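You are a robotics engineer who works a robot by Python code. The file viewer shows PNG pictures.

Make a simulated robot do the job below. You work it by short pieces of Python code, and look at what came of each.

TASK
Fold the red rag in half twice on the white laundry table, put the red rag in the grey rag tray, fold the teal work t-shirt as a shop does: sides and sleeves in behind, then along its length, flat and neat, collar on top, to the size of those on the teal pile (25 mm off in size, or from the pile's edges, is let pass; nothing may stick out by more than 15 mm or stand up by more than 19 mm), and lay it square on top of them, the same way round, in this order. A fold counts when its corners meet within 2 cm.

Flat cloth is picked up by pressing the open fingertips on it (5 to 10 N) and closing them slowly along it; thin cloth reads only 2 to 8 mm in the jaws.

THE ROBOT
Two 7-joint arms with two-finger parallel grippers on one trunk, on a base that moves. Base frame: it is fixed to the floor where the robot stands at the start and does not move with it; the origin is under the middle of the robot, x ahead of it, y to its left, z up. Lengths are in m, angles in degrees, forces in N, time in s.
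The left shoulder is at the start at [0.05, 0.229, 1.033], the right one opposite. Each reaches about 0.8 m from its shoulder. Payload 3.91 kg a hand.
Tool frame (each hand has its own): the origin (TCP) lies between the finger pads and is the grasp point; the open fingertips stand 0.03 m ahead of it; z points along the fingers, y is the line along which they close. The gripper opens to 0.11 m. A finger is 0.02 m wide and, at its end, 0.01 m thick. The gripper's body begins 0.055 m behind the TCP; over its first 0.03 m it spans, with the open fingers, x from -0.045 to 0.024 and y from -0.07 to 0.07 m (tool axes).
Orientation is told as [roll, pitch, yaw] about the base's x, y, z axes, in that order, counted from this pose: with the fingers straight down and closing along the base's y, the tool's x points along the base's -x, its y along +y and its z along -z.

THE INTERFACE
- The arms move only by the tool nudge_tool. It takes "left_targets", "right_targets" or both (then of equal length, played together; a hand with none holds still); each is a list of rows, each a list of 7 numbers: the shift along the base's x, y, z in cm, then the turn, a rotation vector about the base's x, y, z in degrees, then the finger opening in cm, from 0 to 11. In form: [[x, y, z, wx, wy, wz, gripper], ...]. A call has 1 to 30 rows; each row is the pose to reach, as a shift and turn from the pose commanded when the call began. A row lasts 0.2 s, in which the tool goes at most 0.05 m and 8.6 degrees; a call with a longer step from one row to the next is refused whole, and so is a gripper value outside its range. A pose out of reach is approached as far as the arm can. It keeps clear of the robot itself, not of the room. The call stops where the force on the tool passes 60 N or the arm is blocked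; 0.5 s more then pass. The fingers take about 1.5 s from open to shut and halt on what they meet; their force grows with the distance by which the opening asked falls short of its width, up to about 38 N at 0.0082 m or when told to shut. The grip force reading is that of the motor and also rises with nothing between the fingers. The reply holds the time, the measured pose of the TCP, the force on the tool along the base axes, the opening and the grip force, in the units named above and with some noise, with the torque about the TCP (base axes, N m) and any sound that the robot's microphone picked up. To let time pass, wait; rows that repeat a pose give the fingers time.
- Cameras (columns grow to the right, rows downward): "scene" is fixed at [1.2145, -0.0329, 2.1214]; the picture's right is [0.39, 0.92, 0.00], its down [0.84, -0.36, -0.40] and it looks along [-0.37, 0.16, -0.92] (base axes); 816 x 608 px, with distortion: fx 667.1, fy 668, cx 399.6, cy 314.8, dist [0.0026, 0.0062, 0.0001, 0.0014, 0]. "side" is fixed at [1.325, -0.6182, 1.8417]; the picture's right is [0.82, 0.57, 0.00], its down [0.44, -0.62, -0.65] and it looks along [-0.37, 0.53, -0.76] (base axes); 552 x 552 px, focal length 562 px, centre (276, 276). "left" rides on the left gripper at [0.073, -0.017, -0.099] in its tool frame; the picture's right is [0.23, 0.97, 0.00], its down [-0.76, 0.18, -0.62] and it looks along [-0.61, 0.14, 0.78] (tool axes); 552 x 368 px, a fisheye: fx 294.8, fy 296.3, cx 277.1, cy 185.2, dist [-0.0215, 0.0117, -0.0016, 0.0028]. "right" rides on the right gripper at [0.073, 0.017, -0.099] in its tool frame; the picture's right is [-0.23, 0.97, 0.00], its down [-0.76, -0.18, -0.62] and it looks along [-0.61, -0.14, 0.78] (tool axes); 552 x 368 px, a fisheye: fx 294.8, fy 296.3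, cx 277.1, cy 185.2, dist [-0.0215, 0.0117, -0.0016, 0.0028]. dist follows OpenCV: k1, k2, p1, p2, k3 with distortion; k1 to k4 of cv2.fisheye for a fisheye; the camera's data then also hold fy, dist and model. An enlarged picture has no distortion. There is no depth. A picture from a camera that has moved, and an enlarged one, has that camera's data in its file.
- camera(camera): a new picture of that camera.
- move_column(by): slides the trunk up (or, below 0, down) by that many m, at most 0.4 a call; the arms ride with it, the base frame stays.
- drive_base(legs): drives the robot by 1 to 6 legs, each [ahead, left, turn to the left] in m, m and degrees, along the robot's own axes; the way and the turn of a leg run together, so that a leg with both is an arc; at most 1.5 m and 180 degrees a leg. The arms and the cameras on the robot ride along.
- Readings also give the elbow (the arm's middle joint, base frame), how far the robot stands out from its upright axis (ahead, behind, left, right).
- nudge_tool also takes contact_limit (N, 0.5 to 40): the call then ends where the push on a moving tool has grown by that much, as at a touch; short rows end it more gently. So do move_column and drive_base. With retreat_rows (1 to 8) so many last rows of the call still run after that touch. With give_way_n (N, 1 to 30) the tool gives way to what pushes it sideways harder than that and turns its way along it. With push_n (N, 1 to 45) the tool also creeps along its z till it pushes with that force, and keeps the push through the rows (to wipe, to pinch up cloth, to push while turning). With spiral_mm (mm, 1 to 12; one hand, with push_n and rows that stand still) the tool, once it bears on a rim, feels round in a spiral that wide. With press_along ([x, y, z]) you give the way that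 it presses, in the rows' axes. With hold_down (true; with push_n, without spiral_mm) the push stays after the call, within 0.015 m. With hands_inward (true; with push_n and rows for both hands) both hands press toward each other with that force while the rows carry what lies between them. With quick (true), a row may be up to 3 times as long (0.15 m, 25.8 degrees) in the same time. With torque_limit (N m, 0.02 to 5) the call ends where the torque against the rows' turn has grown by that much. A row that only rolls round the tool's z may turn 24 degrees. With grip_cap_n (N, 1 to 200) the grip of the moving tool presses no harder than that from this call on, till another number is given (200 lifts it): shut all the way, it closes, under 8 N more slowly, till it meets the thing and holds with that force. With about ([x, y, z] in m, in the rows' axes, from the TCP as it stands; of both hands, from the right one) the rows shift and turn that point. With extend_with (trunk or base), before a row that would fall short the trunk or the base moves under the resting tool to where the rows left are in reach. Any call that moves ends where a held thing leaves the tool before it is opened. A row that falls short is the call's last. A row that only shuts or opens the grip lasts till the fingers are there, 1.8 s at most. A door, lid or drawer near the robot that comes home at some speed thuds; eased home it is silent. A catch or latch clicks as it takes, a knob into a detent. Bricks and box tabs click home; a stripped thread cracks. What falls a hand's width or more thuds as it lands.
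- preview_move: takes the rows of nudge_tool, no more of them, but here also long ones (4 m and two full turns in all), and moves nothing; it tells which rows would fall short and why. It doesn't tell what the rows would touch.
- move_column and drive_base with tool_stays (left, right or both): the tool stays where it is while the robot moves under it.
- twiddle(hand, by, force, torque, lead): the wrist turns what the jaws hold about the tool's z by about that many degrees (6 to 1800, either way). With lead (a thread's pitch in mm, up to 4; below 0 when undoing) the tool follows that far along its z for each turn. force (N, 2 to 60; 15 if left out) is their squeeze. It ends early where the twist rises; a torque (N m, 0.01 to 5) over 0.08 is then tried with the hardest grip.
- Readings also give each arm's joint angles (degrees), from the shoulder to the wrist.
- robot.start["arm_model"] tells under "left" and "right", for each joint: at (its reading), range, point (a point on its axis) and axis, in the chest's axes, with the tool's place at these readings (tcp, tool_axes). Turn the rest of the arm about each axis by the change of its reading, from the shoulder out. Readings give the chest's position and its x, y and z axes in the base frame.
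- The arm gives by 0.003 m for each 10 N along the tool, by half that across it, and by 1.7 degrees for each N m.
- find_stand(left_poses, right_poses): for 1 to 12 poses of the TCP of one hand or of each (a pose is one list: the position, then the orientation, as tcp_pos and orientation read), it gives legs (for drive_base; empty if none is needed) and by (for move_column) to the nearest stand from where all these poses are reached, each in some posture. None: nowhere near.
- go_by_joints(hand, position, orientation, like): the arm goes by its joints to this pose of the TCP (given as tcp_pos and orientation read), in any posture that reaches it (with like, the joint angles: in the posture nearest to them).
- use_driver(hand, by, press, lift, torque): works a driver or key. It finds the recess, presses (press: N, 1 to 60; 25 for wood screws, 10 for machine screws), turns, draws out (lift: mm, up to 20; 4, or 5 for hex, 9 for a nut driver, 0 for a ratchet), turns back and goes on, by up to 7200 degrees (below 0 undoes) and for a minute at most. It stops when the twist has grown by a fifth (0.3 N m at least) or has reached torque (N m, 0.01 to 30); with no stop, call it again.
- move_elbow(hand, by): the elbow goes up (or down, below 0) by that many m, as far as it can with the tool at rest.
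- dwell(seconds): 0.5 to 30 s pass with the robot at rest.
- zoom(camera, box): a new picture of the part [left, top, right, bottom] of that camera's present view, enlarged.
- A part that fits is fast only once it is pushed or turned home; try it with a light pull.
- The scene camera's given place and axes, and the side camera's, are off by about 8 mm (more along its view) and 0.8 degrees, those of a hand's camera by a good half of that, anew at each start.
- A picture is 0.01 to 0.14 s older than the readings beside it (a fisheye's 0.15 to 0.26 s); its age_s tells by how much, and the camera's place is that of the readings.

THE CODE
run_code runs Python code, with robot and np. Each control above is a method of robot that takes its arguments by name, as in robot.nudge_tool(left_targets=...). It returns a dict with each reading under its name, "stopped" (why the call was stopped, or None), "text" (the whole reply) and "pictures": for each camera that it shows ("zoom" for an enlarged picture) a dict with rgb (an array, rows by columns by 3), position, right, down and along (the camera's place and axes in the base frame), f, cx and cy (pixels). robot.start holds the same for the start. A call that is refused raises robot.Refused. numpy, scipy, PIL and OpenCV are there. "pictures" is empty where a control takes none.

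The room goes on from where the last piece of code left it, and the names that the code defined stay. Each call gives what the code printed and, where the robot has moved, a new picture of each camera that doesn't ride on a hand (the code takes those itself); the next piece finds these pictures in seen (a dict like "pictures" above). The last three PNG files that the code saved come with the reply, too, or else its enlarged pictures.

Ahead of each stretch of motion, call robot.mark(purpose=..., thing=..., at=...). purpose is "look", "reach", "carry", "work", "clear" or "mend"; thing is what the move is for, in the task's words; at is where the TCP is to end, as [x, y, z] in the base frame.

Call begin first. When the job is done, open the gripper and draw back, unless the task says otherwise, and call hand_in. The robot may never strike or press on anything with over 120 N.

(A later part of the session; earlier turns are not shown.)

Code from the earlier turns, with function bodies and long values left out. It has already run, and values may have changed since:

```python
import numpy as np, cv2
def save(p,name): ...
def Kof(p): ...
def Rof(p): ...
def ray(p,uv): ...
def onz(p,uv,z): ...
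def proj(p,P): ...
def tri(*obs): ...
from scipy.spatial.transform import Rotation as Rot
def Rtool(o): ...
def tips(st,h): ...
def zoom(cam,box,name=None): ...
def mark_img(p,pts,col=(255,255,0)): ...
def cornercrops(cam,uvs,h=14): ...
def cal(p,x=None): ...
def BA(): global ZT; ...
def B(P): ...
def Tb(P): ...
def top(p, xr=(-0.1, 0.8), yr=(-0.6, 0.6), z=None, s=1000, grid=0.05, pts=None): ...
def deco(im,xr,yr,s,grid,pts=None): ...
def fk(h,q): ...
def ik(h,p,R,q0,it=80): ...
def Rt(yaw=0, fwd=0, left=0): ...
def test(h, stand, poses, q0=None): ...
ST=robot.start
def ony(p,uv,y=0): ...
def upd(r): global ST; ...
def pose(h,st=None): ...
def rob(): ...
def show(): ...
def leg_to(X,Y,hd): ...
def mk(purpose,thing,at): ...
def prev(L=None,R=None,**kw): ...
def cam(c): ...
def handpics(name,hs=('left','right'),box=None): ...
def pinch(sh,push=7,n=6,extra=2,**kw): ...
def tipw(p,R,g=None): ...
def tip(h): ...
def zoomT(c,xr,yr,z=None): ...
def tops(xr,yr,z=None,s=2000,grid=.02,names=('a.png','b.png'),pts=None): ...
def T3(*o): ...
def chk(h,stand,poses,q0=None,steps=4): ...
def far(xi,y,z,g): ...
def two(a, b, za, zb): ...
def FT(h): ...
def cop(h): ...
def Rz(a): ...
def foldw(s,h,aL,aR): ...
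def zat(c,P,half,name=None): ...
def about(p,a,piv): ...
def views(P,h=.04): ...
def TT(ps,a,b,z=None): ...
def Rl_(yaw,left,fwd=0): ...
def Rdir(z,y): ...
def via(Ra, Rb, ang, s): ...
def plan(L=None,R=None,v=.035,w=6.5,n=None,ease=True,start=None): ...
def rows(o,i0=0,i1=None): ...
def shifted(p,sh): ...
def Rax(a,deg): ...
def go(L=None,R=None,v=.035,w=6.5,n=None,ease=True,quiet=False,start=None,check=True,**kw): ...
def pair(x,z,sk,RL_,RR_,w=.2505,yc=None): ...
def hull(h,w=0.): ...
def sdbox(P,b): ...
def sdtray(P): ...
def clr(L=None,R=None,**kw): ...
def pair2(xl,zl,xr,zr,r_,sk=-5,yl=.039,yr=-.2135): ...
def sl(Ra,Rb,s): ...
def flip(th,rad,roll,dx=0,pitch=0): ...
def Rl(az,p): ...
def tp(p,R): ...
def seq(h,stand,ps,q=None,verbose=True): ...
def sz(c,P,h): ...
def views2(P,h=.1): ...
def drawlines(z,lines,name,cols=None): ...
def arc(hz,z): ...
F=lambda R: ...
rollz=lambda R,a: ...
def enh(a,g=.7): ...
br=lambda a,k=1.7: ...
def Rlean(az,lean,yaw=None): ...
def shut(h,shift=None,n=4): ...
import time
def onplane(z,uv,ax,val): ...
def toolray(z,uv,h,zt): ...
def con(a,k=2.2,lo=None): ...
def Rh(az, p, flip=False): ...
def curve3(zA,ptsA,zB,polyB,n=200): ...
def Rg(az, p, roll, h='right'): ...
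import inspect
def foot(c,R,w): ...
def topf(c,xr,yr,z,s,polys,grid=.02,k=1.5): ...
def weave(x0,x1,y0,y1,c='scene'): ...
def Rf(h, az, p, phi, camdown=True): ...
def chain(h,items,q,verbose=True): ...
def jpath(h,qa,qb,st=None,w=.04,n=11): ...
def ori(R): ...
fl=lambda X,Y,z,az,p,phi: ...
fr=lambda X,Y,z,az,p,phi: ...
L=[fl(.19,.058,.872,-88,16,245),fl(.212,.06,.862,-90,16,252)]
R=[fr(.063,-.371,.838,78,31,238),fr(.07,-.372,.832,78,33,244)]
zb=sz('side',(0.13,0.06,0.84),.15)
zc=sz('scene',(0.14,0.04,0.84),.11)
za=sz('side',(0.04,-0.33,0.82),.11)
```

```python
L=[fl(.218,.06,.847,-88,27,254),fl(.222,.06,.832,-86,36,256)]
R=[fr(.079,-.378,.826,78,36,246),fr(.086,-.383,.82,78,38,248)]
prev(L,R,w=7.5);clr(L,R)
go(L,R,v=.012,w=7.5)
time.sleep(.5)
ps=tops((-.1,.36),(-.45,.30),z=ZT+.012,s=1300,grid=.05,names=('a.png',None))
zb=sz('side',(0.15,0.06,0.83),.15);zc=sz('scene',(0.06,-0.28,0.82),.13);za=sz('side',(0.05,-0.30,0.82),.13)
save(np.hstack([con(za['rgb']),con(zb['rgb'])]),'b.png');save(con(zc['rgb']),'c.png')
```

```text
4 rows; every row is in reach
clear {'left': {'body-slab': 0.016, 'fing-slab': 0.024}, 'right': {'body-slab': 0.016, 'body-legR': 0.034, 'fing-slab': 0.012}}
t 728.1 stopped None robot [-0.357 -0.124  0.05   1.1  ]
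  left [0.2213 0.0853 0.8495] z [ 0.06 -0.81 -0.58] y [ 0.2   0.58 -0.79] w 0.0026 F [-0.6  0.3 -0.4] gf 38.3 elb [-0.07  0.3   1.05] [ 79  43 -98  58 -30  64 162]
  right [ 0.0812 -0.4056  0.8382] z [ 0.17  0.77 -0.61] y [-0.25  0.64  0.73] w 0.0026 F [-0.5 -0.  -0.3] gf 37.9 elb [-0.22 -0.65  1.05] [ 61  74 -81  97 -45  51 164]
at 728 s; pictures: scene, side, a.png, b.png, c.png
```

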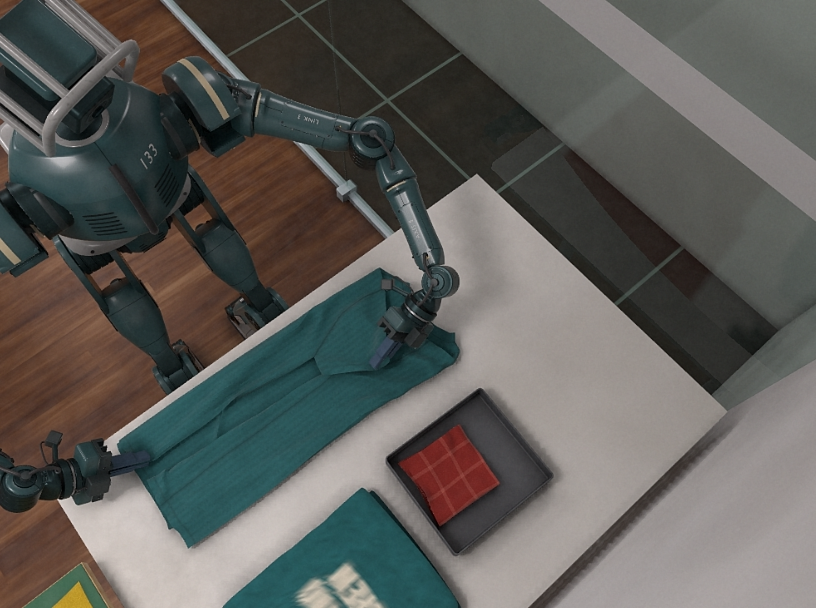

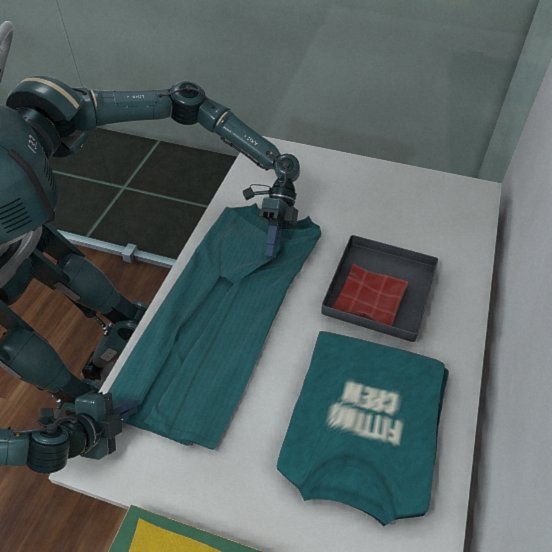

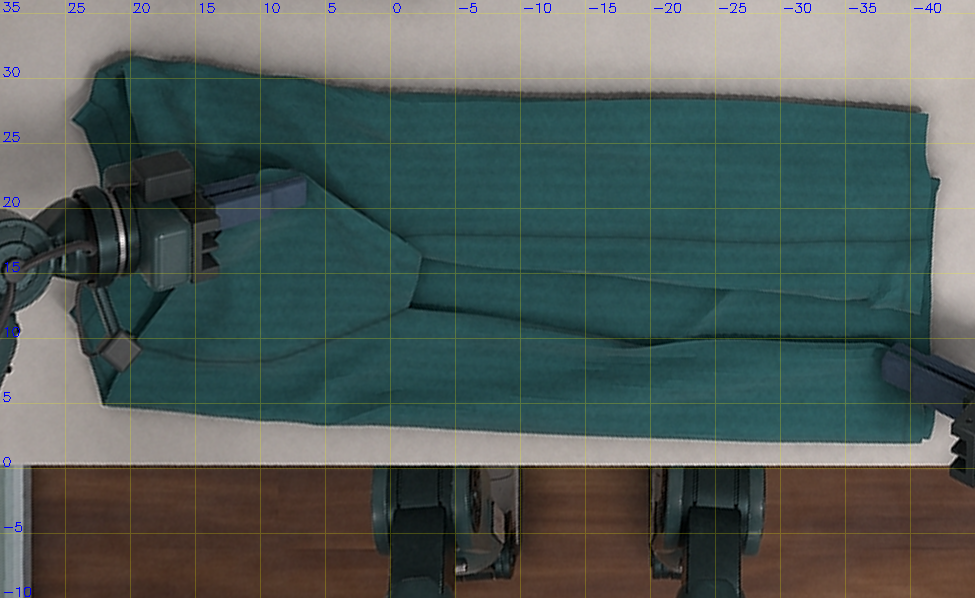

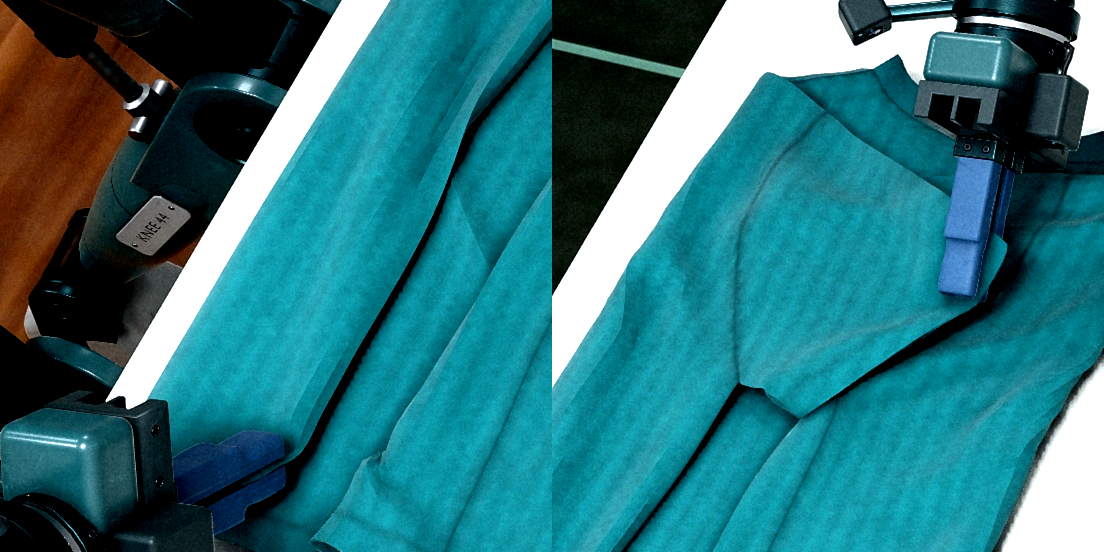

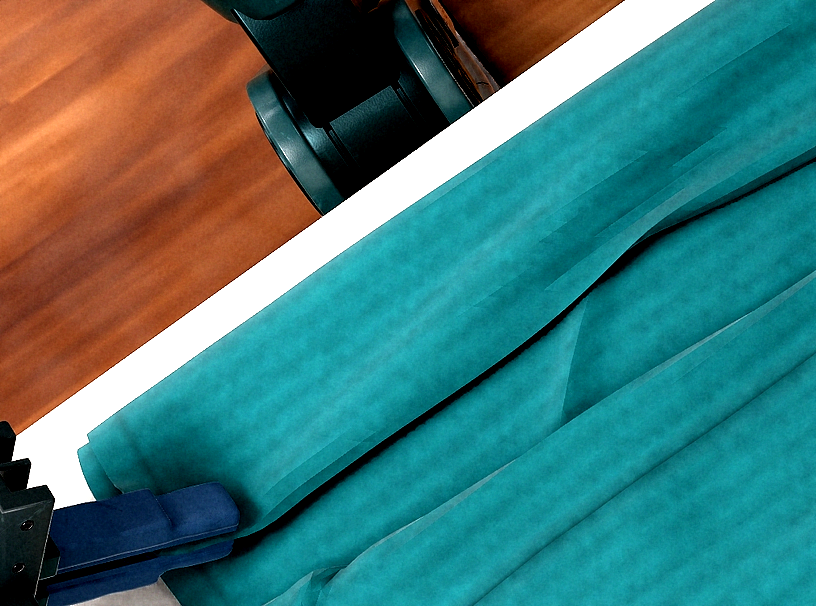

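```python
mk('clear','teal work t-shirt',(0.22,0.17,0.90))
RLq=pose('left')[1];RRq=pose('right')[1]
go([tipw((.222,.06,.8335),RLq,.012)],[tipw((.086,-.383,.8215),RRq,.012)],n=2,quiet=True)
L=[tipw((.22,.085,.838),RLq,.014),tipw((.218,.125,.852),RLq,.016),tipw((.218,.15,.88),Rf('left',-84,44,250,False),.02)]
R=[tipw((.083,-.402,.823),RRq,.014),tipw((.078,-.43,.832),RRq,.016),tipw((.078,-.435,.875),Rf('right',74,48,232,False),.02)]
clr(L,R)
go(L,R,v=.015)
time.sleep(.8)
ps=tops((-.05,.36),(-.47,.30),z=ZT+.012,s=1300,grid=.05,names=('a.png','b.png'))
save(np.vstack([br(cam('left')['rgb']),br(cam('right')['rgb'],1.4)]),'c.png')
```

```text
clear {'left': {'body-slab': 0.025, 'fing-slab': 0.021}, 'right': {'body-slab': 0.017, 'body-legR': 0.035, 'fing-slab': 0.008}}
t 731.5 stopped None robot [-0.357 -0.124  0.05   1.1  ]
  left [0.2155 0.1723 0.9011] z [ 0.07 -0.71 -0.7 ] y [ 0.27  0.69 -0.67] w 0.0185 F [-0.6  0.2 -0.1] gf 0.1 elb [-0.09  0.33  1.09] [  88   50 -100   58  -38   72  162]
  right [ 0.073  -0.4549  0.8982] z [ 0.18  0.64 -0.74] y [-0.43  0.73  0.53] w 0.0182 F [-0.4 -0.5 -0.3] gf 0.1 elb [-0.25 -0.66  1.08] [ 68  82 -76 101 -56  62 165]
at 731 s; pictures: scene, side, a.png, b.png, c.png
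```

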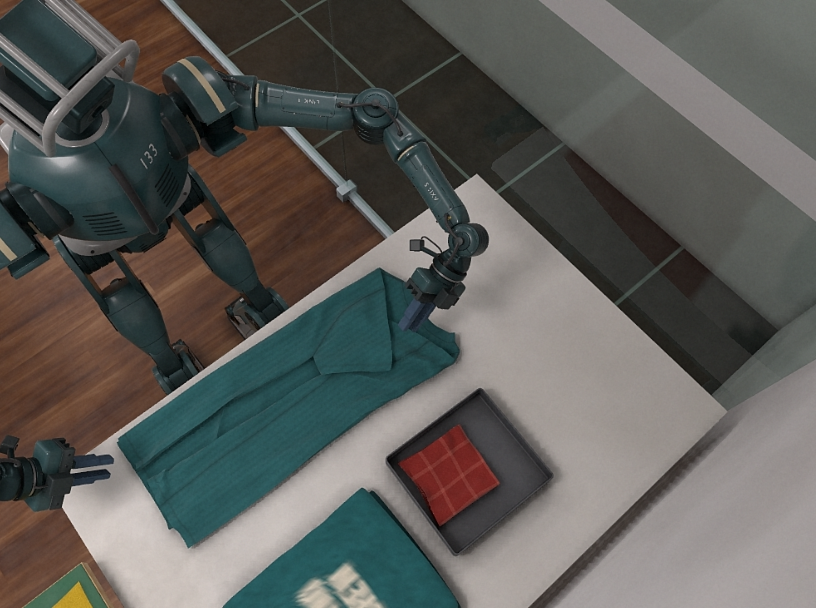

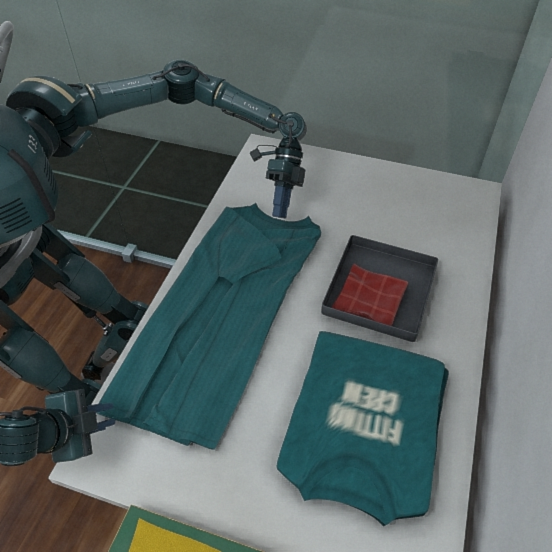

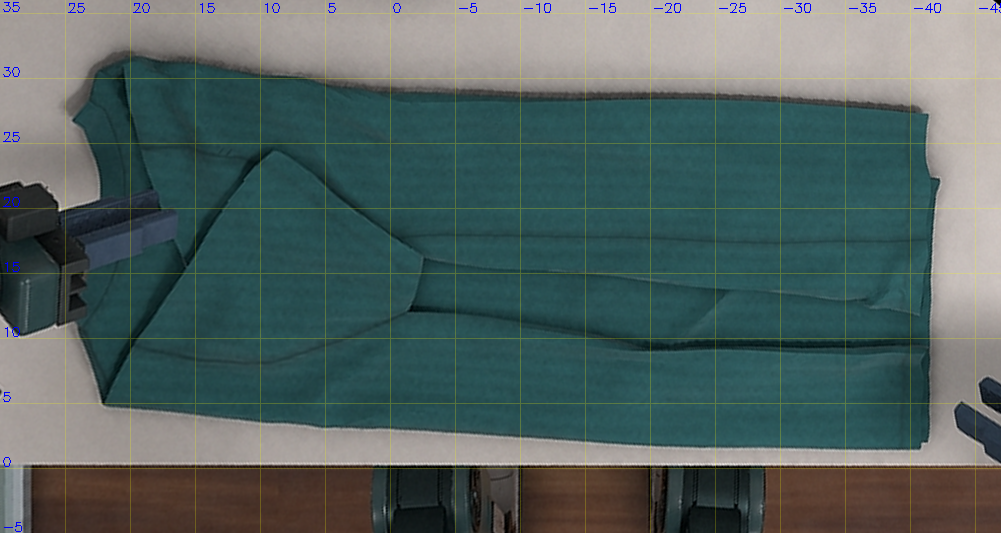

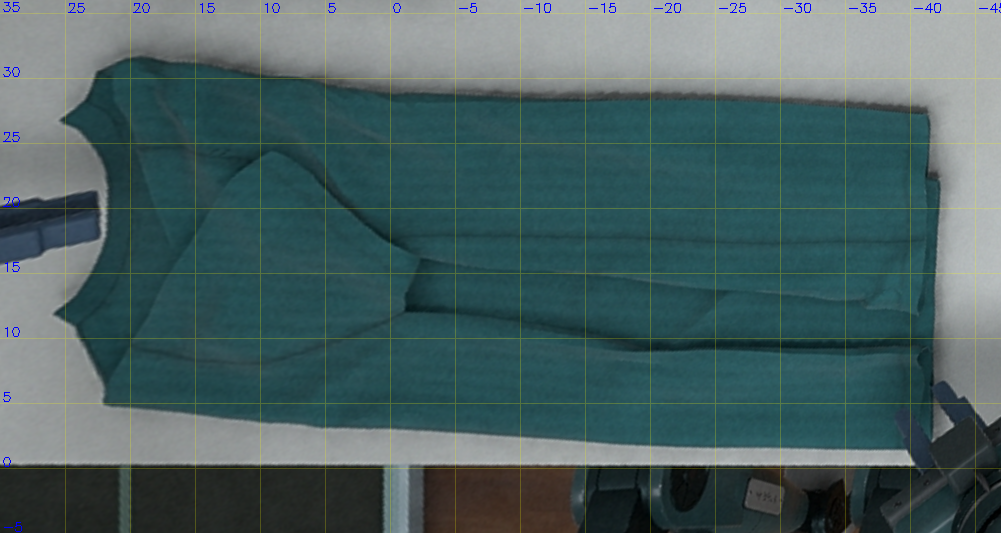

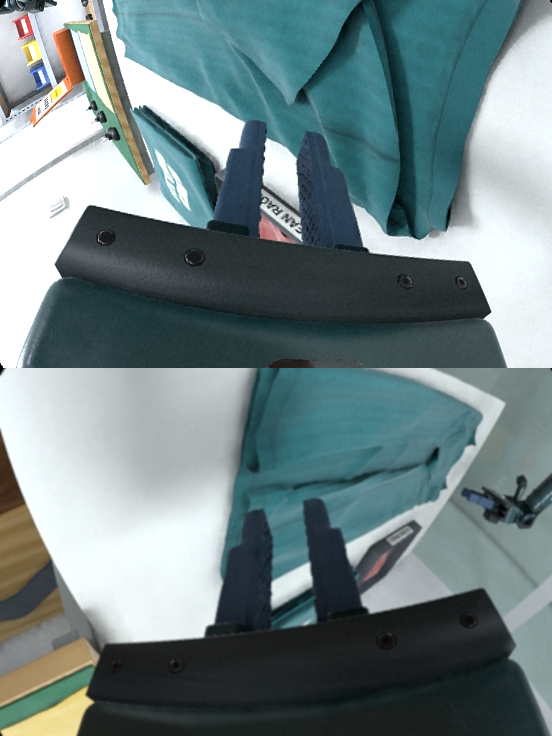

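```python
def pair(P,h,n=None):
    a=sz('scene',P,h);b=sz('side',P,h);im=np.hstack([con(a['rgb'])[:552],con(b['rgb'])])
    if n: save(im,n)
    return a,b
fa,fb=pair((0.28,0.21,0.812),.045,'a.png');na,nb=pair((0.08,0.21,0.812),.045,'b.png')
zl=sz('left',(0.29,0.215,0.81),.04);save(con(zl['rgb']),'c.png');print(zl['rgb'].shape)
```

```text
(552, 552, 3)
at 731 s; pictures: a.png, b.png, c.png
```

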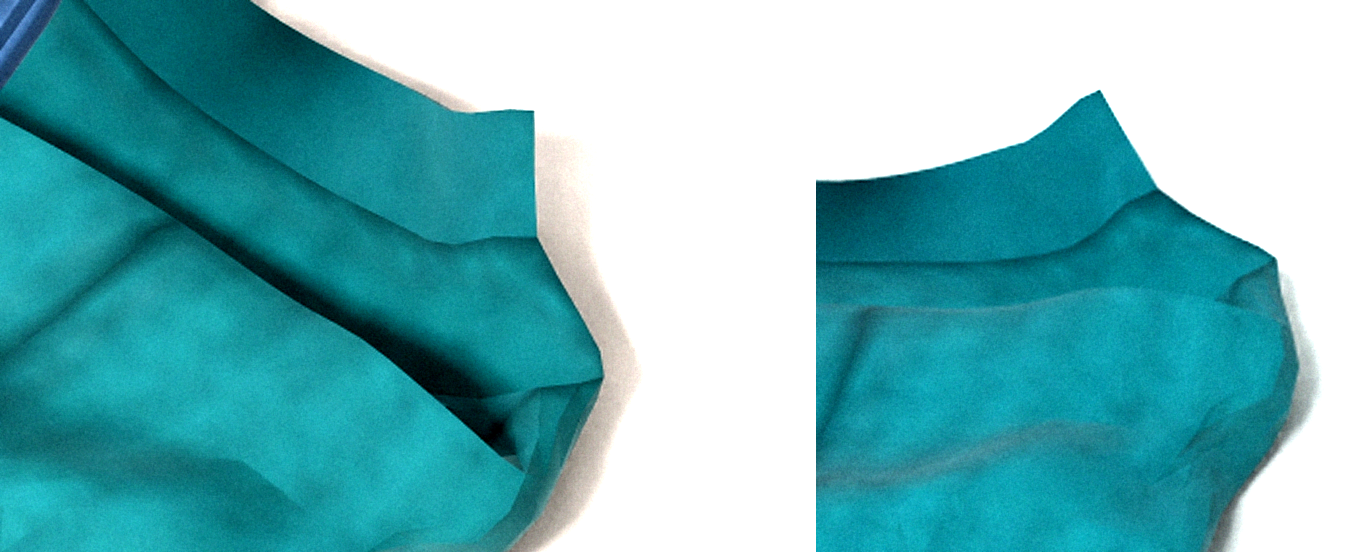

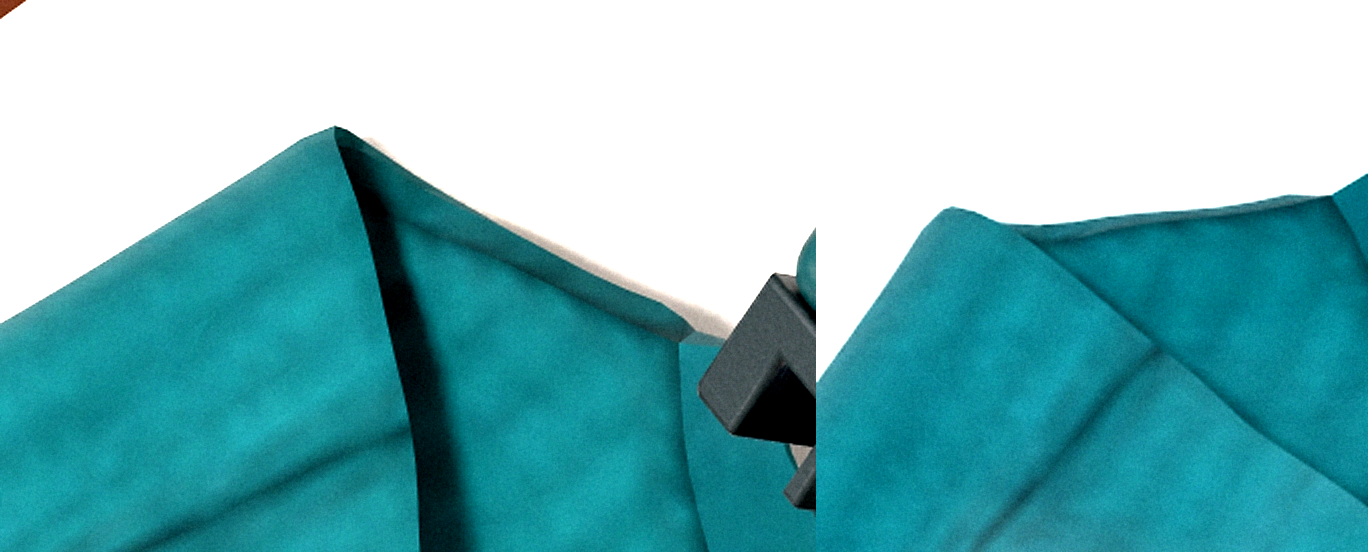

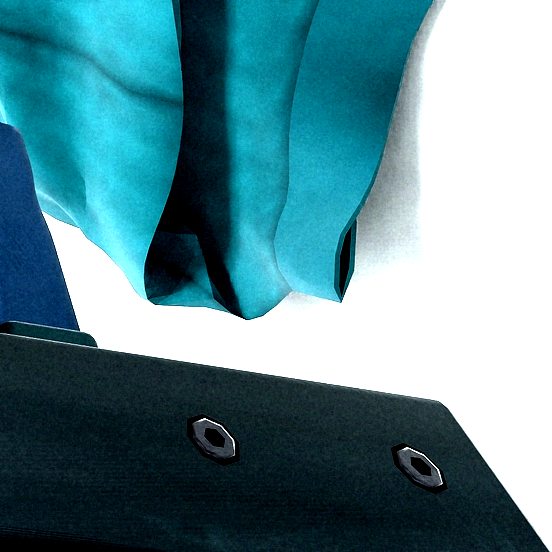

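```python
o=816
for nm,a,b in [('far peak',(534,111),(1101-o,90)),('far HPS',(538,237),(1158-o,190)),('far corner',(602,365),(1277-o,260)),('flap corner',(524,470),(1285-o,325)),('flap seam',(183,222),(868-o,312))]:
    print(nm,T3((fa,a),(fb,b)))
for nm,a,b in [('near corner',(335,127),(950-o,207)),('near HPS',(690,333),(1333-o,196)),('flap seam',(411,430),(1162-o,352))]:
    print(nm,T3((na,a),(nb,b)))
print('far peak',T3((fa,(534,111)),(zl,(342,302))),'HPS',T3((fa,(538,237)),(zl,(292,292))),'corner',T3((fa,(602,365)),(zl,(248,319))),'flapc',T3((fa,(524,470)),(zl,(150,300))))
c=curve3(na,[(345,160),(370,230),(390,320),(411,430)],nb,[(134,207),(185,222),(260,280),(346,352),(450,436)])
c=curve3(na,[(380,152),(460,198),(560,252),(650,298)],nb,[(134,207),(190,223),(260,222),(350,212),(470,196),(517,196)])
```

```text
far peak (array([0.272 , 0.2408, 0.8232]), array([0.0002, 0.0002]))
far HPS (array([0.285 , 0.2312, 0.8132]), array([0.0001, 0.0001]))
far corner (array([0.3059, 0.2264, 0.8086]), array([0.001, 0.001]))
flap corner (array([0.3127, 0.2036, 0.8176]), array([0.001, 0.001]))
flap seam (array([0.2477, 0.1935, 0.809 ]), array([0.0007, 0.0007]))
near corner (array([0.0498, 0.2211, 0.8092]), array([0.0005, 0.0005]))
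near HPS (array([0.1117, 0.2382, 0.8143]), array([0.0004, 0.0004]))
flap seam (array([0.0967, 0.197 , 0.8117]), array([0.0004, 0.0004]))
far peak (array([0.2719, 0.2417, 0.8226]), array([0.0007, 0.0007])) HPS (array([0.2852, 0.2317, 0.814 ]), array([0.0007, 0.0007])) corner (array([0.3055, 0.2259, 0.8111]), array([0.0003, 0.0003])) flapc (array([0.3118, 0.203 , 0.8186]), array([0.0004, 0.0004]))
(345, 160) [155. 213.] [0.0556 0.2179 0.812 ] 0.0001
(370, 230) [212. 243.] [0.0676 0.2129 0.8133] 0.0
(390, 320) [271. 289.] [0.0808 0.2058 0.813 ] 0.0001
(411, 430) [342. 349.] [0.0965 0.1969 0.8123] 0.0
(380, 152) [170. 217.] [0.0548 0.2253 0.8043] 0.0001
(460, 198) [254. 222.] [0.0679 0.2301 0.8028] 0.0
(560, 252) [362. 210.] [0.0858 0.2346 0.8066] 0.0
(650, 298) [459. 197.] [0.1015 0.2387 0.8103] 0.0001
at 731 s; pictures: none, as the robot has not moved
```

```python
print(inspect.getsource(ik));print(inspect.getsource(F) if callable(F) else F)
def Rflip(az,p,s,p2=40,az2=None):
    # s 0: grasp from the shoulder edge, 0.5: cloth upright, 1: laid over
    A=Rl(az,p)
    if A[0,0]<0: A=rollz(A,180)
    Bm=Rl(-az if az2 is None else az2,p2)
    if Bm[0,0]<0: Bm=rollz(Bm,180)
    Ml=Rt(180,90-abs(az))
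    return sl(A,Ml,s*2) if s<.5 else sl(Ml,Bm,s*2-1)
for s in(0,.5,1): print(np.round(Rflip(-50,33,s),2).T)
KP=[(0.085,.815,0),(0.04,1.0,.3),(0.01,1.09,.42),(-0.12,1.08,.55),(-0.26,.96,.8),(-0.385,.83,1)]
def segd(a,b,c,d):
    t=np.linspace(0,1,12)[:,None];P=a+(b-a)*t;Q=c+(d-c)*t;return np.linalg.norm(P[:,None]-Q[None],axis=2).min()
def both(st,kp,qs,az=-50):
    Y,z,s=kp;R=Rflip(az,33,s);out=[];pts=[]
    Rs=Rot.from_euler('z',st[2],degrees=True).as_matrix();o=np.array([st[0],st[1],st[3]])
    for h,X,q in (('left',.215,qs[0]),('right',.0,qs[1])):
        e,m,q,el=chk(h,st,[tp((X,Y,z),R)],q0=q,steps=5);P,_,pp,_=fk(h,q);out.append((e,m,q,el[0],pp[5]));pts.append([pp[3],pp[5],P])
    d=min(segd(pts[0][i],pts[0][i+1],pts[1][j],pts[1][j+1]) for i in(0,1) for j in(0,1))
    return out,d
q0=[np.array([70,45,-70,80,-60,70,20.]),np.array([55,20,-60,90,-100,80,60.])]
for kp in KP:
    print('pose',kp)
    for X,hd in((-.40,0),(-.44,0),(-.40,-12)):
        ok=[]
        for Y in np.arange(-.7,.35,.05):
            if abs(Y-kp[0])>.45: continue
            out,d=both((X,Y,hd,1.10),kp,q0);w=out[1][4]
            good=max(out[0][0],out[1][0])<.002 and min(out[0][1],out[1][1])>4 and d>.11 and (w[0]>.26 or w[1]<-.12)
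            if good: ok.append(round(Y,2))
        print('   ',X,hd,ok)
```

```text
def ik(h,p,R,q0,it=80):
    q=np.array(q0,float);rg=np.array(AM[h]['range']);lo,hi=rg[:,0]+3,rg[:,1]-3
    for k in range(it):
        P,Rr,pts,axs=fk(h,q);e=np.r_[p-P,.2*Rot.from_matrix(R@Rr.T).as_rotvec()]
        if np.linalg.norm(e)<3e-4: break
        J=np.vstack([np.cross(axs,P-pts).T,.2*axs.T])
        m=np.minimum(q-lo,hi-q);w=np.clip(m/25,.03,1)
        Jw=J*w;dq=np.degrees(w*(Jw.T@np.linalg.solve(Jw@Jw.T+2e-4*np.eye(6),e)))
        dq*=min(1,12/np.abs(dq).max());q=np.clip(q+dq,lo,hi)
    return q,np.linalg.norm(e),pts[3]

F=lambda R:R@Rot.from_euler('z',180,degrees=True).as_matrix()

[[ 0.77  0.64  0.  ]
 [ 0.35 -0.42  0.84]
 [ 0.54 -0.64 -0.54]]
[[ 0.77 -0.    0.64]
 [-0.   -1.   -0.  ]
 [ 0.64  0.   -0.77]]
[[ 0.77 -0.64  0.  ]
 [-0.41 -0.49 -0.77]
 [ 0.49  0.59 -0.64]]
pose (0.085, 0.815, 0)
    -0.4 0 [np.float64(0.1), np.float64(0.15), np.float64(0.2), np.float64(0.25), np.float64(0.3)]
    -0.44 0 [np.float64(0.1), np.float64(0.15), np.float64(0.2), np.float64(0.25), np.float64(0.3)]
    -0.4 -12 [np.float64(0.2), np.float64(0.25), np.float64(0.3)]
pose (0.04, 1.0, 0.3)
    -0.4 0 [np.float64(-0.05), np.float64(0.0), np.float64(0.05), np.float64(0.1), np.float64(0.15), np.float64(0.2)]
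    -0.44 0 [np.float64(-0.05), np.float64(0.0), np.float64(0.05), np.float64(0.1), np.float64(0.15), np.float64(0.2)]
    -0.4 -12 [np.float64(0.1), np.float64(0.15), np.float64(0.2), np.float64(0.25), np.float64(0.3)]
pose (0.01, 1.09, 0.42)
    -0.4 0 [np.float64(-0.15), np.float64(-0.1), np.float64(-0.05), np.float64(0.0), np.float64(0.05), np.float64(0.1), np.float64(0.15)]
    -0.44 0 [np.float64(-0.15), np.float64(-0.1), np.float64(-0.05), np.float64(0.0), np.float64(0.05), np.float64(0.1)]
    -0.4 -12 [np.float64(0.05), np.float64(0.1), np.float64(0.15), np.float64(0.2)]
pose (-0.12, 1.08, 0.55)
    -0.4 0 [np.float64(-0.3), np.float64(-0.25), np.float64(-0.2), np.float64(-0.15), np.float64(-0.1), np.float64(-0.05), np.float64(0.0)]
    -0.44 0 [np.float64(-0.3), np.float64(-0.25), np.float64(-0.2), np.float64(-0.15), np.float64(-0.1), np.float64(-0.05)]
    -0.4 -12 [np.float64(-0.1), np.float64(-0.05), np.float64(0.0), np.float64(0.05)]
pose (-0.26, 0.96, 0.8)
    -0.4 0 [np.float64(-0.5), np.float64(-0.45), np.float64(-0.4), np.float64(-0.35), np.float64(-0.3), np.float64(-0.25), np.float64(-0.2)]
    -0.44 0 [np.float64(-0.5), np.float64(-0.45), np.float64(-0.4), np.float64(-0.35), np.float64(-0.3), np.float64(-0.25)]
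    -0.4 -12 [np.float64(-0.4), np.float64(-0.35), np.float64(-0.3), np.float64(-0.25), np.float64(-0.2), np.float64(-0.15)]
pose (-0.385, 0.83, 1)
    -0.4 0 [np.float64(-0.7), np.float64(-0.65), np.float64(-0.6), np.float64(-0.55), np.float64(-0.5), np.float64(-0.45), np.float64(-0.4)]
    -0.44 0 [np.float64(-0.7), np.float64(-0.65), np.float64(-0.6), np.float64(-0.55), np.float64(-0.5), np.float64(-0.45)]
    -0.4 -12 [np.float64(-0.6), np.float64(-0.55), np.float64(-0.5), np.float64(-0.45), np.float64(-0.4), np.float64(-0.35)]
at 731 s; pictures: none, as the robot has not moved
```

```python
RsL=Rt(-90);RsR=Rt(90)
mk('work','teal work t-shirt',(0.17,0.08,0.842))
L=[tipw((0.19,0.11,0.865),sl(pose('left')[1],RsL,.65),.07),tipw((0.168,0.08,0.835),RsL,.085),tipw((0.168,0.08,0.8145),RsL,.085)]
R=[tipw((0.105,-0.34,0.868),sl(pose('right')[1],RsR,.65),.07),tipw((0.125,-0.28,0.835),RsR,.10),tipw((0.125,-0.28,0.8095),RsR,.10)]
prev(L,R);clr(L,R)
go(L,R,v=.03,w=7.5,quiet=True)
upd(robot.nudge_tool(left_targets=[[0,0,0,0,0,0,8.5]]*3,right_targets=[[0,0,0,0,0,0,10.]]*3,push_n=5,hold_down=True));show()
ps=tops((-.08,.36),(-.56,.30),z=ZT+.012,s=1150,grid=.05,names=('a.png',None))
```

```text
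17 rows; every row is in reach
clear {'left': {'fing-slab': 0.016}, 'right': {'fing-slab': 0.011}}
t 736.4 stopped None robot [-0.357 -0.124  0.05   1.1  ]
  left [0.1682 0.0792 0.8382] z [-0. -0. -1.] y [ 1.  0. -0.] w 0.0848 F [-0.5  0.1  0.3] gf 0.0 elb [-0.04  0.27  1.13] [  98   35 -116   83  -81   70  136]
  right [ 0.1248 -0.2793  0.8346] z [ 0.  0. -1.] y [-1. -0. -0.] w 0.1003 F [-0.6 -1.1  3.4] gf 0.0 elb [-0.05 -0.52  1.06] [ 80  36 -90  94 -98  84 148]
at 737 s; pictures: scene, side, a.png
```

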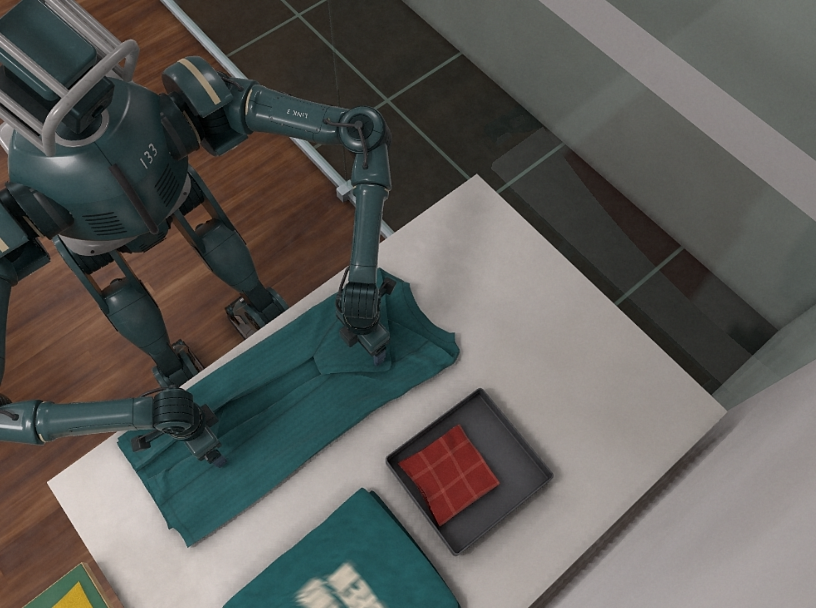

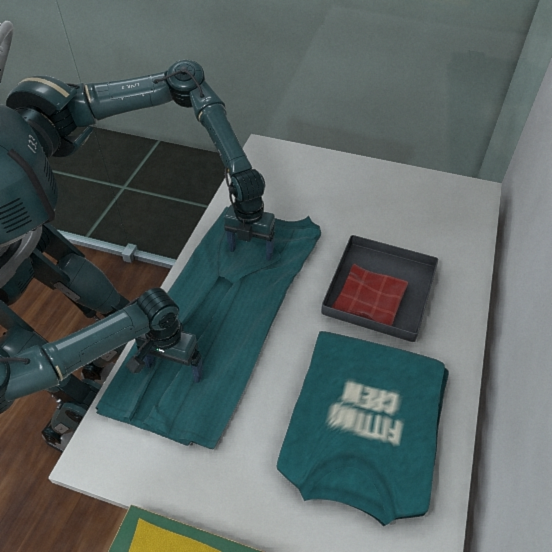

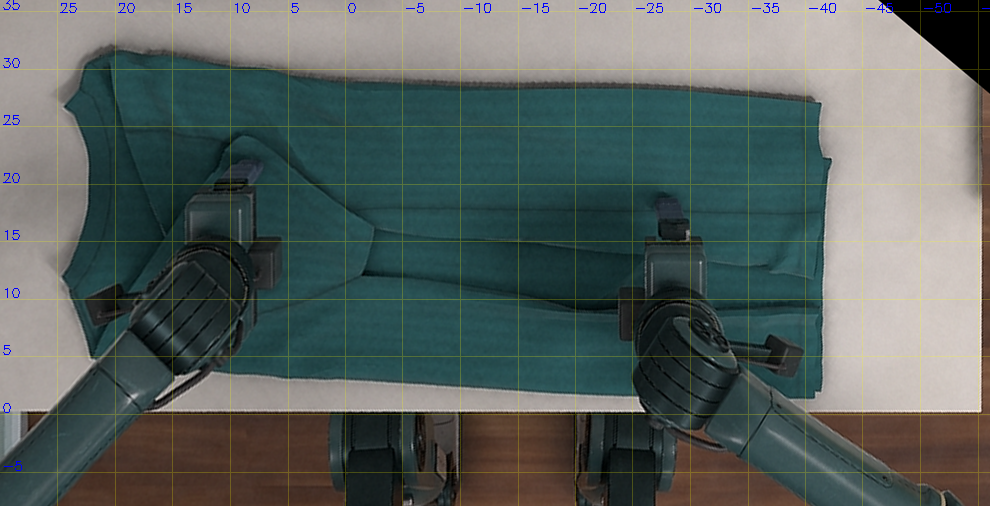

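```python
r=robot.camera(camera='side');print({k:r[k] for k in r if 'force' in k or 'tcp_pos' in k})
mk('work','teal work t-shirt',(0.103,-0.03,0.838))
pl=tip('left');pr=tip('right')
L=[tipw(pl+[-.066,-.108,0],Rt(-87),.085)];R=[tipw(pr+[-.046,-.11,0],Rt(92),.10)]
o=plan(L,R,.015,6.5,None,True,None)
a={h+'_targets':[[0,0,0,0,0,0,float(x[0,6]*100)]]*2+rows(x) for h,x in o.items()}
upd(robot.nudge_tool(**a,push_n=5,hold_down=True));show()
ps=tops((-.08,.36),(-.56,.30),z=ZT+.012,s=1150,grid=.05,names=('a.png','b.png'))
```

```text
{}
t 739.4 stopped None robot [-0.357 -0.124  0.05   1.1  ]
  left [ 0.1019 -0.0281  0.835 ] z [ 0.01  0.   -1.  ] y [1.   0.05 0.01] w 0.0845 F [1.  1.1 5. ] gf 0.1 elb [-0.02  0.22  1.13] [  98   26 -115   96  -85   68  161]
  right [ 0.079  -0.3885  0.834 ] z [ 0.01  0.   -1.  ] y [-1.   -0.03 -0.01] w 0.1003 F [-0.4  1.9  6.1] gf 0.4 elb [-0.13 -0.6   1.06] [ 79  57 -90 107 -99  82 138]
at 740 s; pictures: scene, side, a.png, b.png
```

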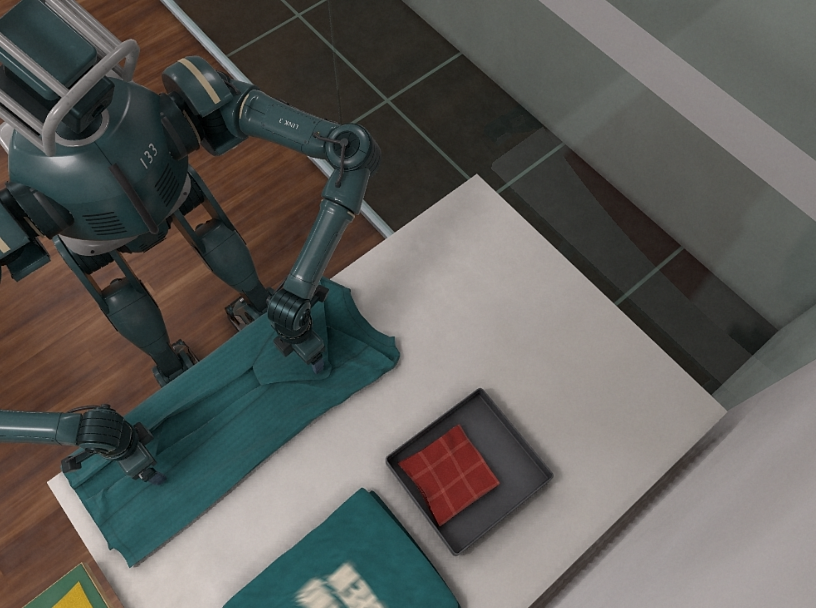

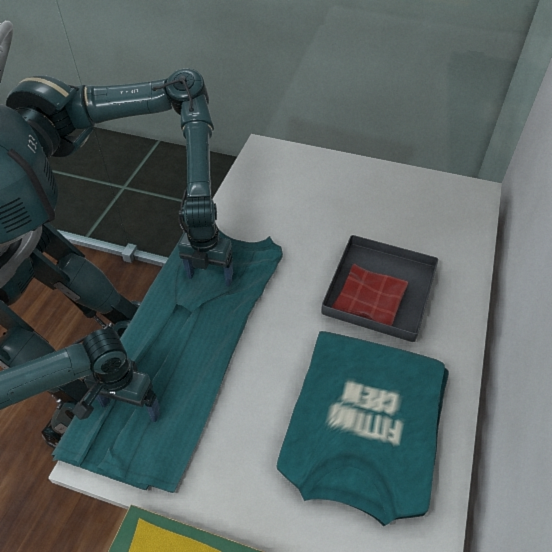

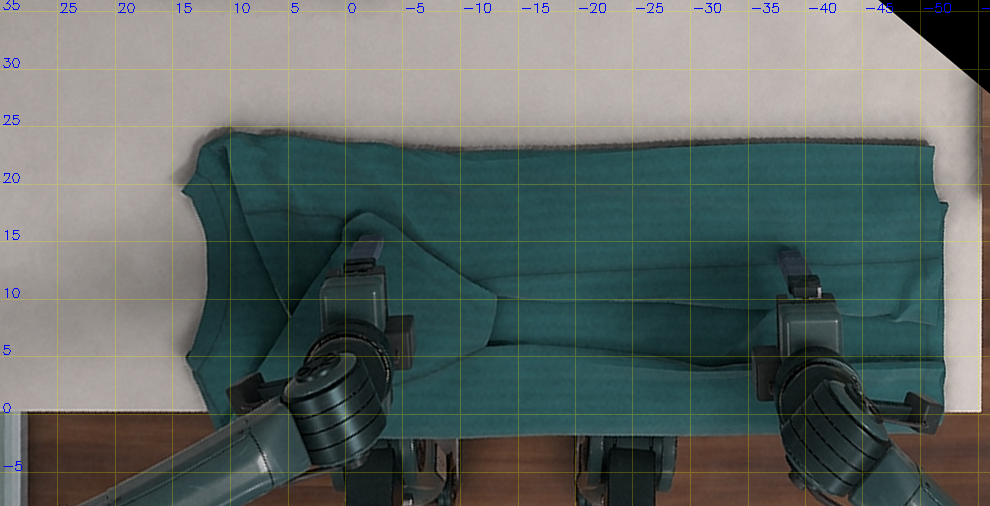

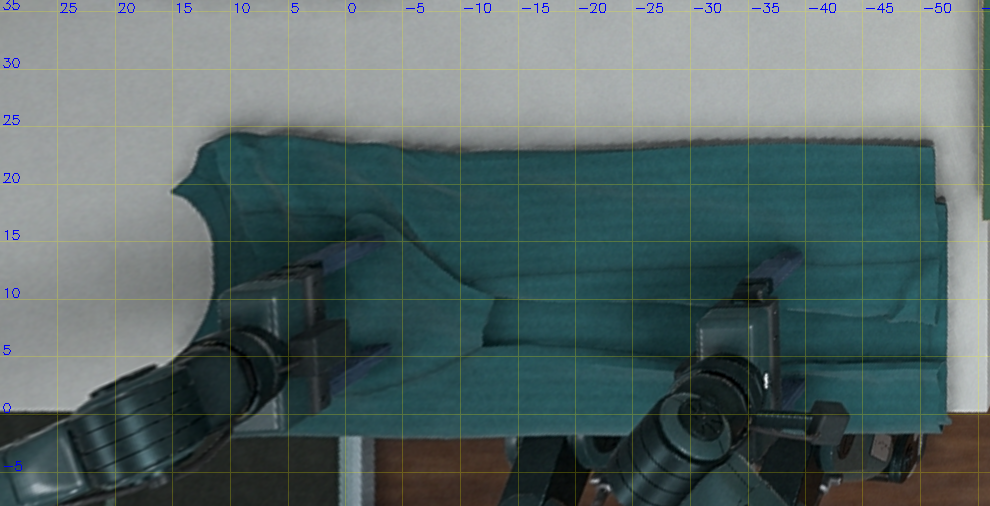

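```python
mk('reach','teal work t-shirt',(0.15,0.17,0.89))
RG=Rflip(-52,33,0)
pl=tip('left');pr=tip('right')
L=[tipw(pl+[0,0,.03],Rt(-90),.08),tipw((0.15,-0.02,0.875),sl(Rt(-90),RG,.35),.06)]
R=[tipw(pr+[0,0,.03],Rt(92),.095),tipw((0.05,-0.28,0.875),sl(Rt(92),RG,.35),.06)]
prev(L,R)
go(L,R,v=.035,w=7.5)
st=(-.40,.11,0,1.10)
chain('left',[(st,(0.16,0.18,.87),sl(Rt(-90),RG,.8)),(st,(0.18,0.15,.835),RG),(st,(0.225,0.085,.83),RG)],np.array(ST['left_joint angles'],float))
chain('right',[(st,(-0.03,0.08,.89),sl(Rt(92),RG,.7)),(st,(-0.07,0.16,.82),RG),(st,(0.0,0.07,.82),RG)],np.array(ST['right_joint angles'],float))
ps=tops((-.08,.30),(-.56,.20),z=ZT+.012,s=1300,grid=.05,names=('a.png','b.png'))
```

```text
12 rows; every row is in reach
t 742.3 stopped None robot [-0.357 -0.124  0.05   1.099]
  left [ 0.1417 -0.0141  0.9008] z [ 0.28 -0.2  -0.94] y [ 0.91 -0.26  0.33] w 0.0607 F [-0.3 -0.1 -0.4] gf 0.1 elb [-0.05  0.28  1.15] [ 103   38 -110  105  -95   59  142]
  right [ 0.0507 -0.2685  0.9003] z [-0.04 -0.41 -0.91] y [-0.73 -0.61  0.3 ] w 0.0597 F [-0.4 -1.  -0.3] gf 0.0 elb [-0.03 -0.47  1.14] [  99   26 -105  106  -88  101  125]
   [0.16 0.18 0.87] err 0.0001 marg 38 [  94.   42. -109.  103. -112.   29.  125.] elb [-0.11  0.53  1.11]
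   [0.18  0.15  0.835] err 0.0 marg 37 [  85.   39. -110.   95. -121.   12.  118.] elb [-0.1   0.52  1.07]
   [0.225 0.085 0.83 ] err 0.0003 marg 32 [  88.   23. -115.   79. -111.    8.  116.] elb [-0.06  0.44  1.08]
   [-0.03  0.08  0.89] err 0.0 marg 9 [ 107.  -11. -114.   94.  -80.  106.  102.] elb [-0.06 -0.04  1.18]
   [-0.07  0.16  0.82] err 0.0458 marg 3 [  89.  -20. -115.   93. -105.  112.   77.] elb [-0.07  0.    1.09]
   [0.   0.07 0.82] err 0.0 marg 4 [  93.  -14. -122.   96. -108.  111.   73.] elb [-0.05 -0.03  1.1 ]
at 742 s; pictures: scene, side, a.png, b.png
```

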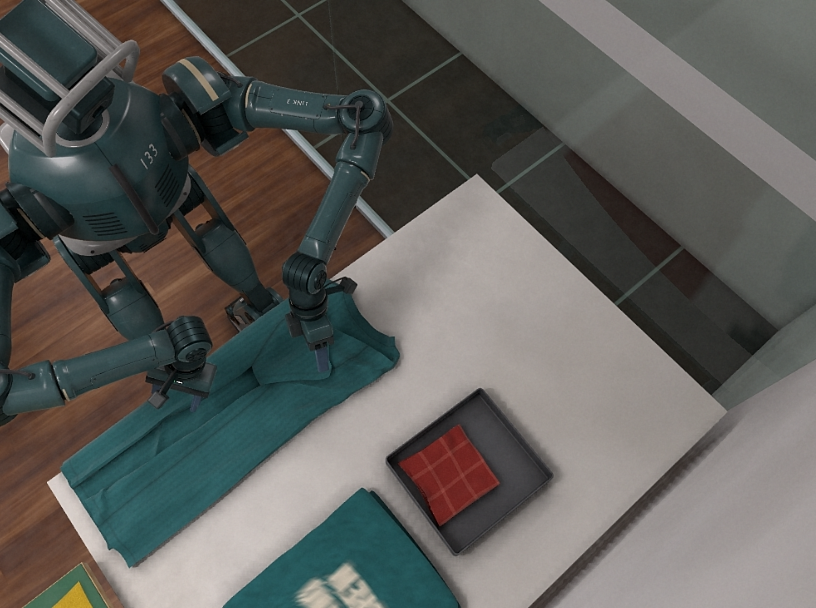

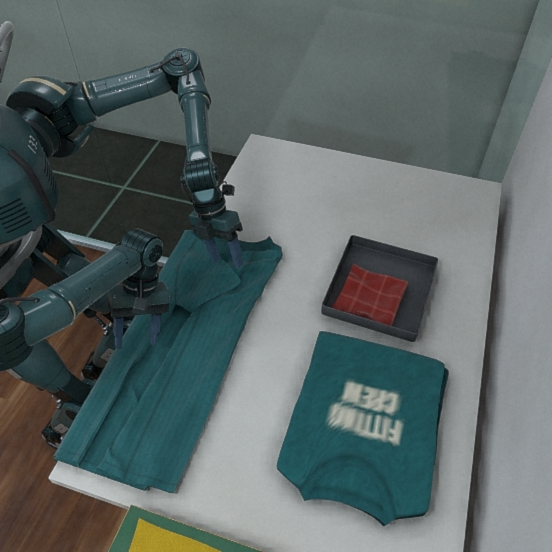

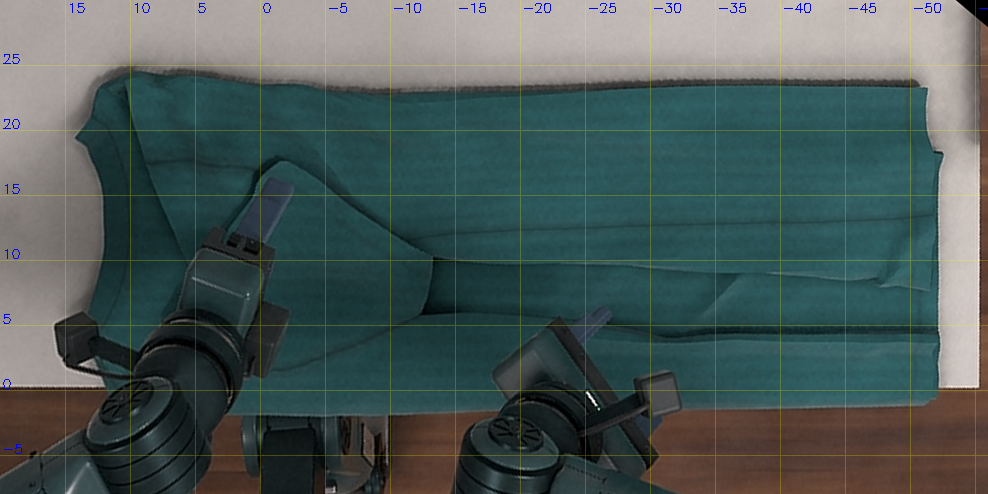

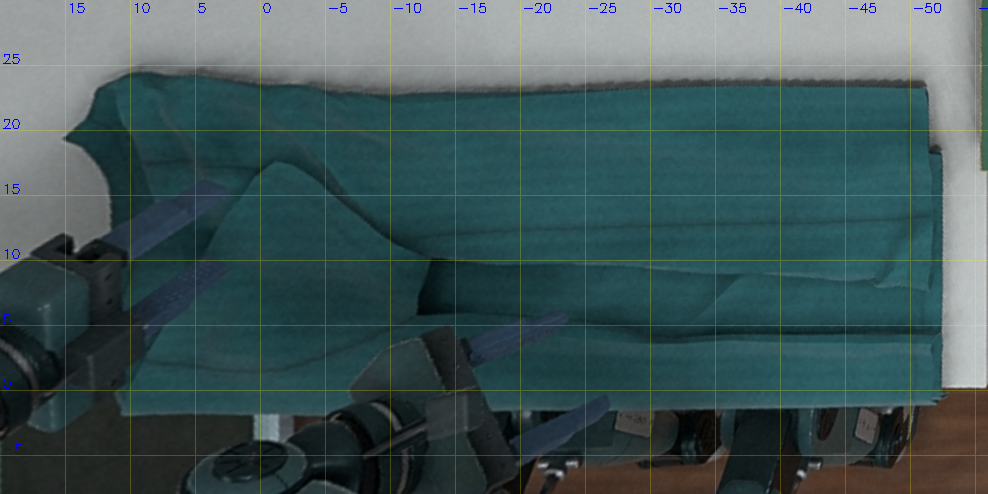

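```python
save(np.vstack([br(cam('left')['rgb']),br(cam('right')['rgb'],1.4)]),'a.png')
na,nb=pair((0.0,0.10,0.80),.05,'b.png')
qL=np.array(ST['left_joint angles'],float);qR=np.array(ST['right_joint angles'],float)
for st in((-.40,.06,0,1.10),(-.42,.04,0,1.10),(-.42,.08,0,1.10)):
    for az in(-20,-35):
        RGr=Rflip(az,28,0);print(st,az)
        chain('right',[(st,np.array((0.005,0.075,.81))-RGr[:,2]*[.06,.06,0],RGr),(st,(0.005,0.075,.81),RGr)],qR)
    chain('left',[(st,(0.185,0.14,.835),RG),(st,(0.225,0.085,.83),RG)],qL)
```

```text
(-0.4, 0.06, 0, 1.1) -20
   [-0.045  0.093  0.81 ] err 0.0108 marg 3 [  89.  -20. -125.  108. -130.  112.   65.] elb [-0.06 -0.05  1.08]
   [0.005 0.075 0.81 ] err 0.0001 marg 4 [  88.  -14. -125.  105. -136.  111.   58.] elb [-0.05 -0.08  1.08]
(-0.4, 0.06, 0, 1.1) -35
   [-0.038  0.105  0.81 ] err 0.0308 marg 3 [  87.  -20. -121.   97. -122.  112.   66.] elb [-0.07 -0.05  1.08]
   [0.005 0.075 0.81 ] err 0.001 marg 3 [  89.  -20. -124.   94. -122.  112.   64.] elb [-0.06 -0.05  1.08]
   [0.185 0.14  0.835] err 0.0003 marg 22 [  95.   40. -125.   94.  -97.    1.   99.] elb [-0.1   0.48  1.11]
   [0.225 0.085 0.83 ] err 0.0002 marg 13 [  99.   23. -134.   81. -100.   -6.  115.] elb [-0.06  0.4   1.13]
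(-0.42, 0.04, 0, 1.1) -20
   [-0.045  0.093  0.81 ] err 0.0079 marg 3 [  86.  -20. -123.  102. -134.  112.   58.] elb [-0.09 -0.07  1.07]
   [0.005 0.075 0.81 ] err 0.0001 marg 5 [  84.  -13. -121.   99. -142.  110.   50.] elb [-0.08 -0.1   1.06]
(-0.42, 0.04, 0, 1.1) -35
   [-0.038  0.105  0.81 ] err 0.0323 marg 3 [  84.  -20. -118.   91. -127.  112.   60.] elb [-0.09 -0.07  1.06]
   [0.005 0.075 0.81 ] err 0.0027 marg 3 [  85.  -20. -122.   87. -127.  112.   57.] elb [-0.09 -0.07  1.07]
   [0.185 0.14  0.835] err 0.0001 marg 44 [  81.   45. -103.   89.  -75.   15.   66.] elb [-0.14  0.47  1.06]
   [0.225 0.085 0.83 ] err 0.0 marg 46 [  79.   32. -101.   76.  -74.   16.   66.] elb [-0.1   0.42  1.05]
(-0.42, 0.08, 0, 1.1) -20
   [-0.045  0.093  0.81 ] err 0.0002 marg 4 [  91.  -19. -128.  109. -129.  111.   66.] elb [-0.08 -0.03  1.09]
   [0.005 0.075 0.81 ] err 0.0 marg 7 [  97.  -16. -132.  107. -130.  101.   64.] elb [-0.08 -0.05  1.12]
(-0.42, 0.08, 0, 1.1) -35
   [-0.038  0.105  0.81 ] err 0.0144 marg 3 [  88.  -20. -123.   97. -121.  112.   66.] elb [-0.08 -0.03  1.08]
   [0.005 0.075 0.81 ] err 0.0002 marg 4 [  89.  -16. -125.   95. -125.  111.   62.] elb [-0.08 -0.05  1.08]
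   [0.185 0.14  0.835] err 0.0002 marg 31 [  89.   37. -116.   88.  -85.    7.   85.] elb [-0.11  0.48  1.09]
   [0.225 0.085 0.83 ] err 0.0001 marg 39 [  83.   26. -108.   74.  -79.   12.   77.] elb [-0.09  0.43  1.06]
at 742 s; pictures: a.png, b.png
```

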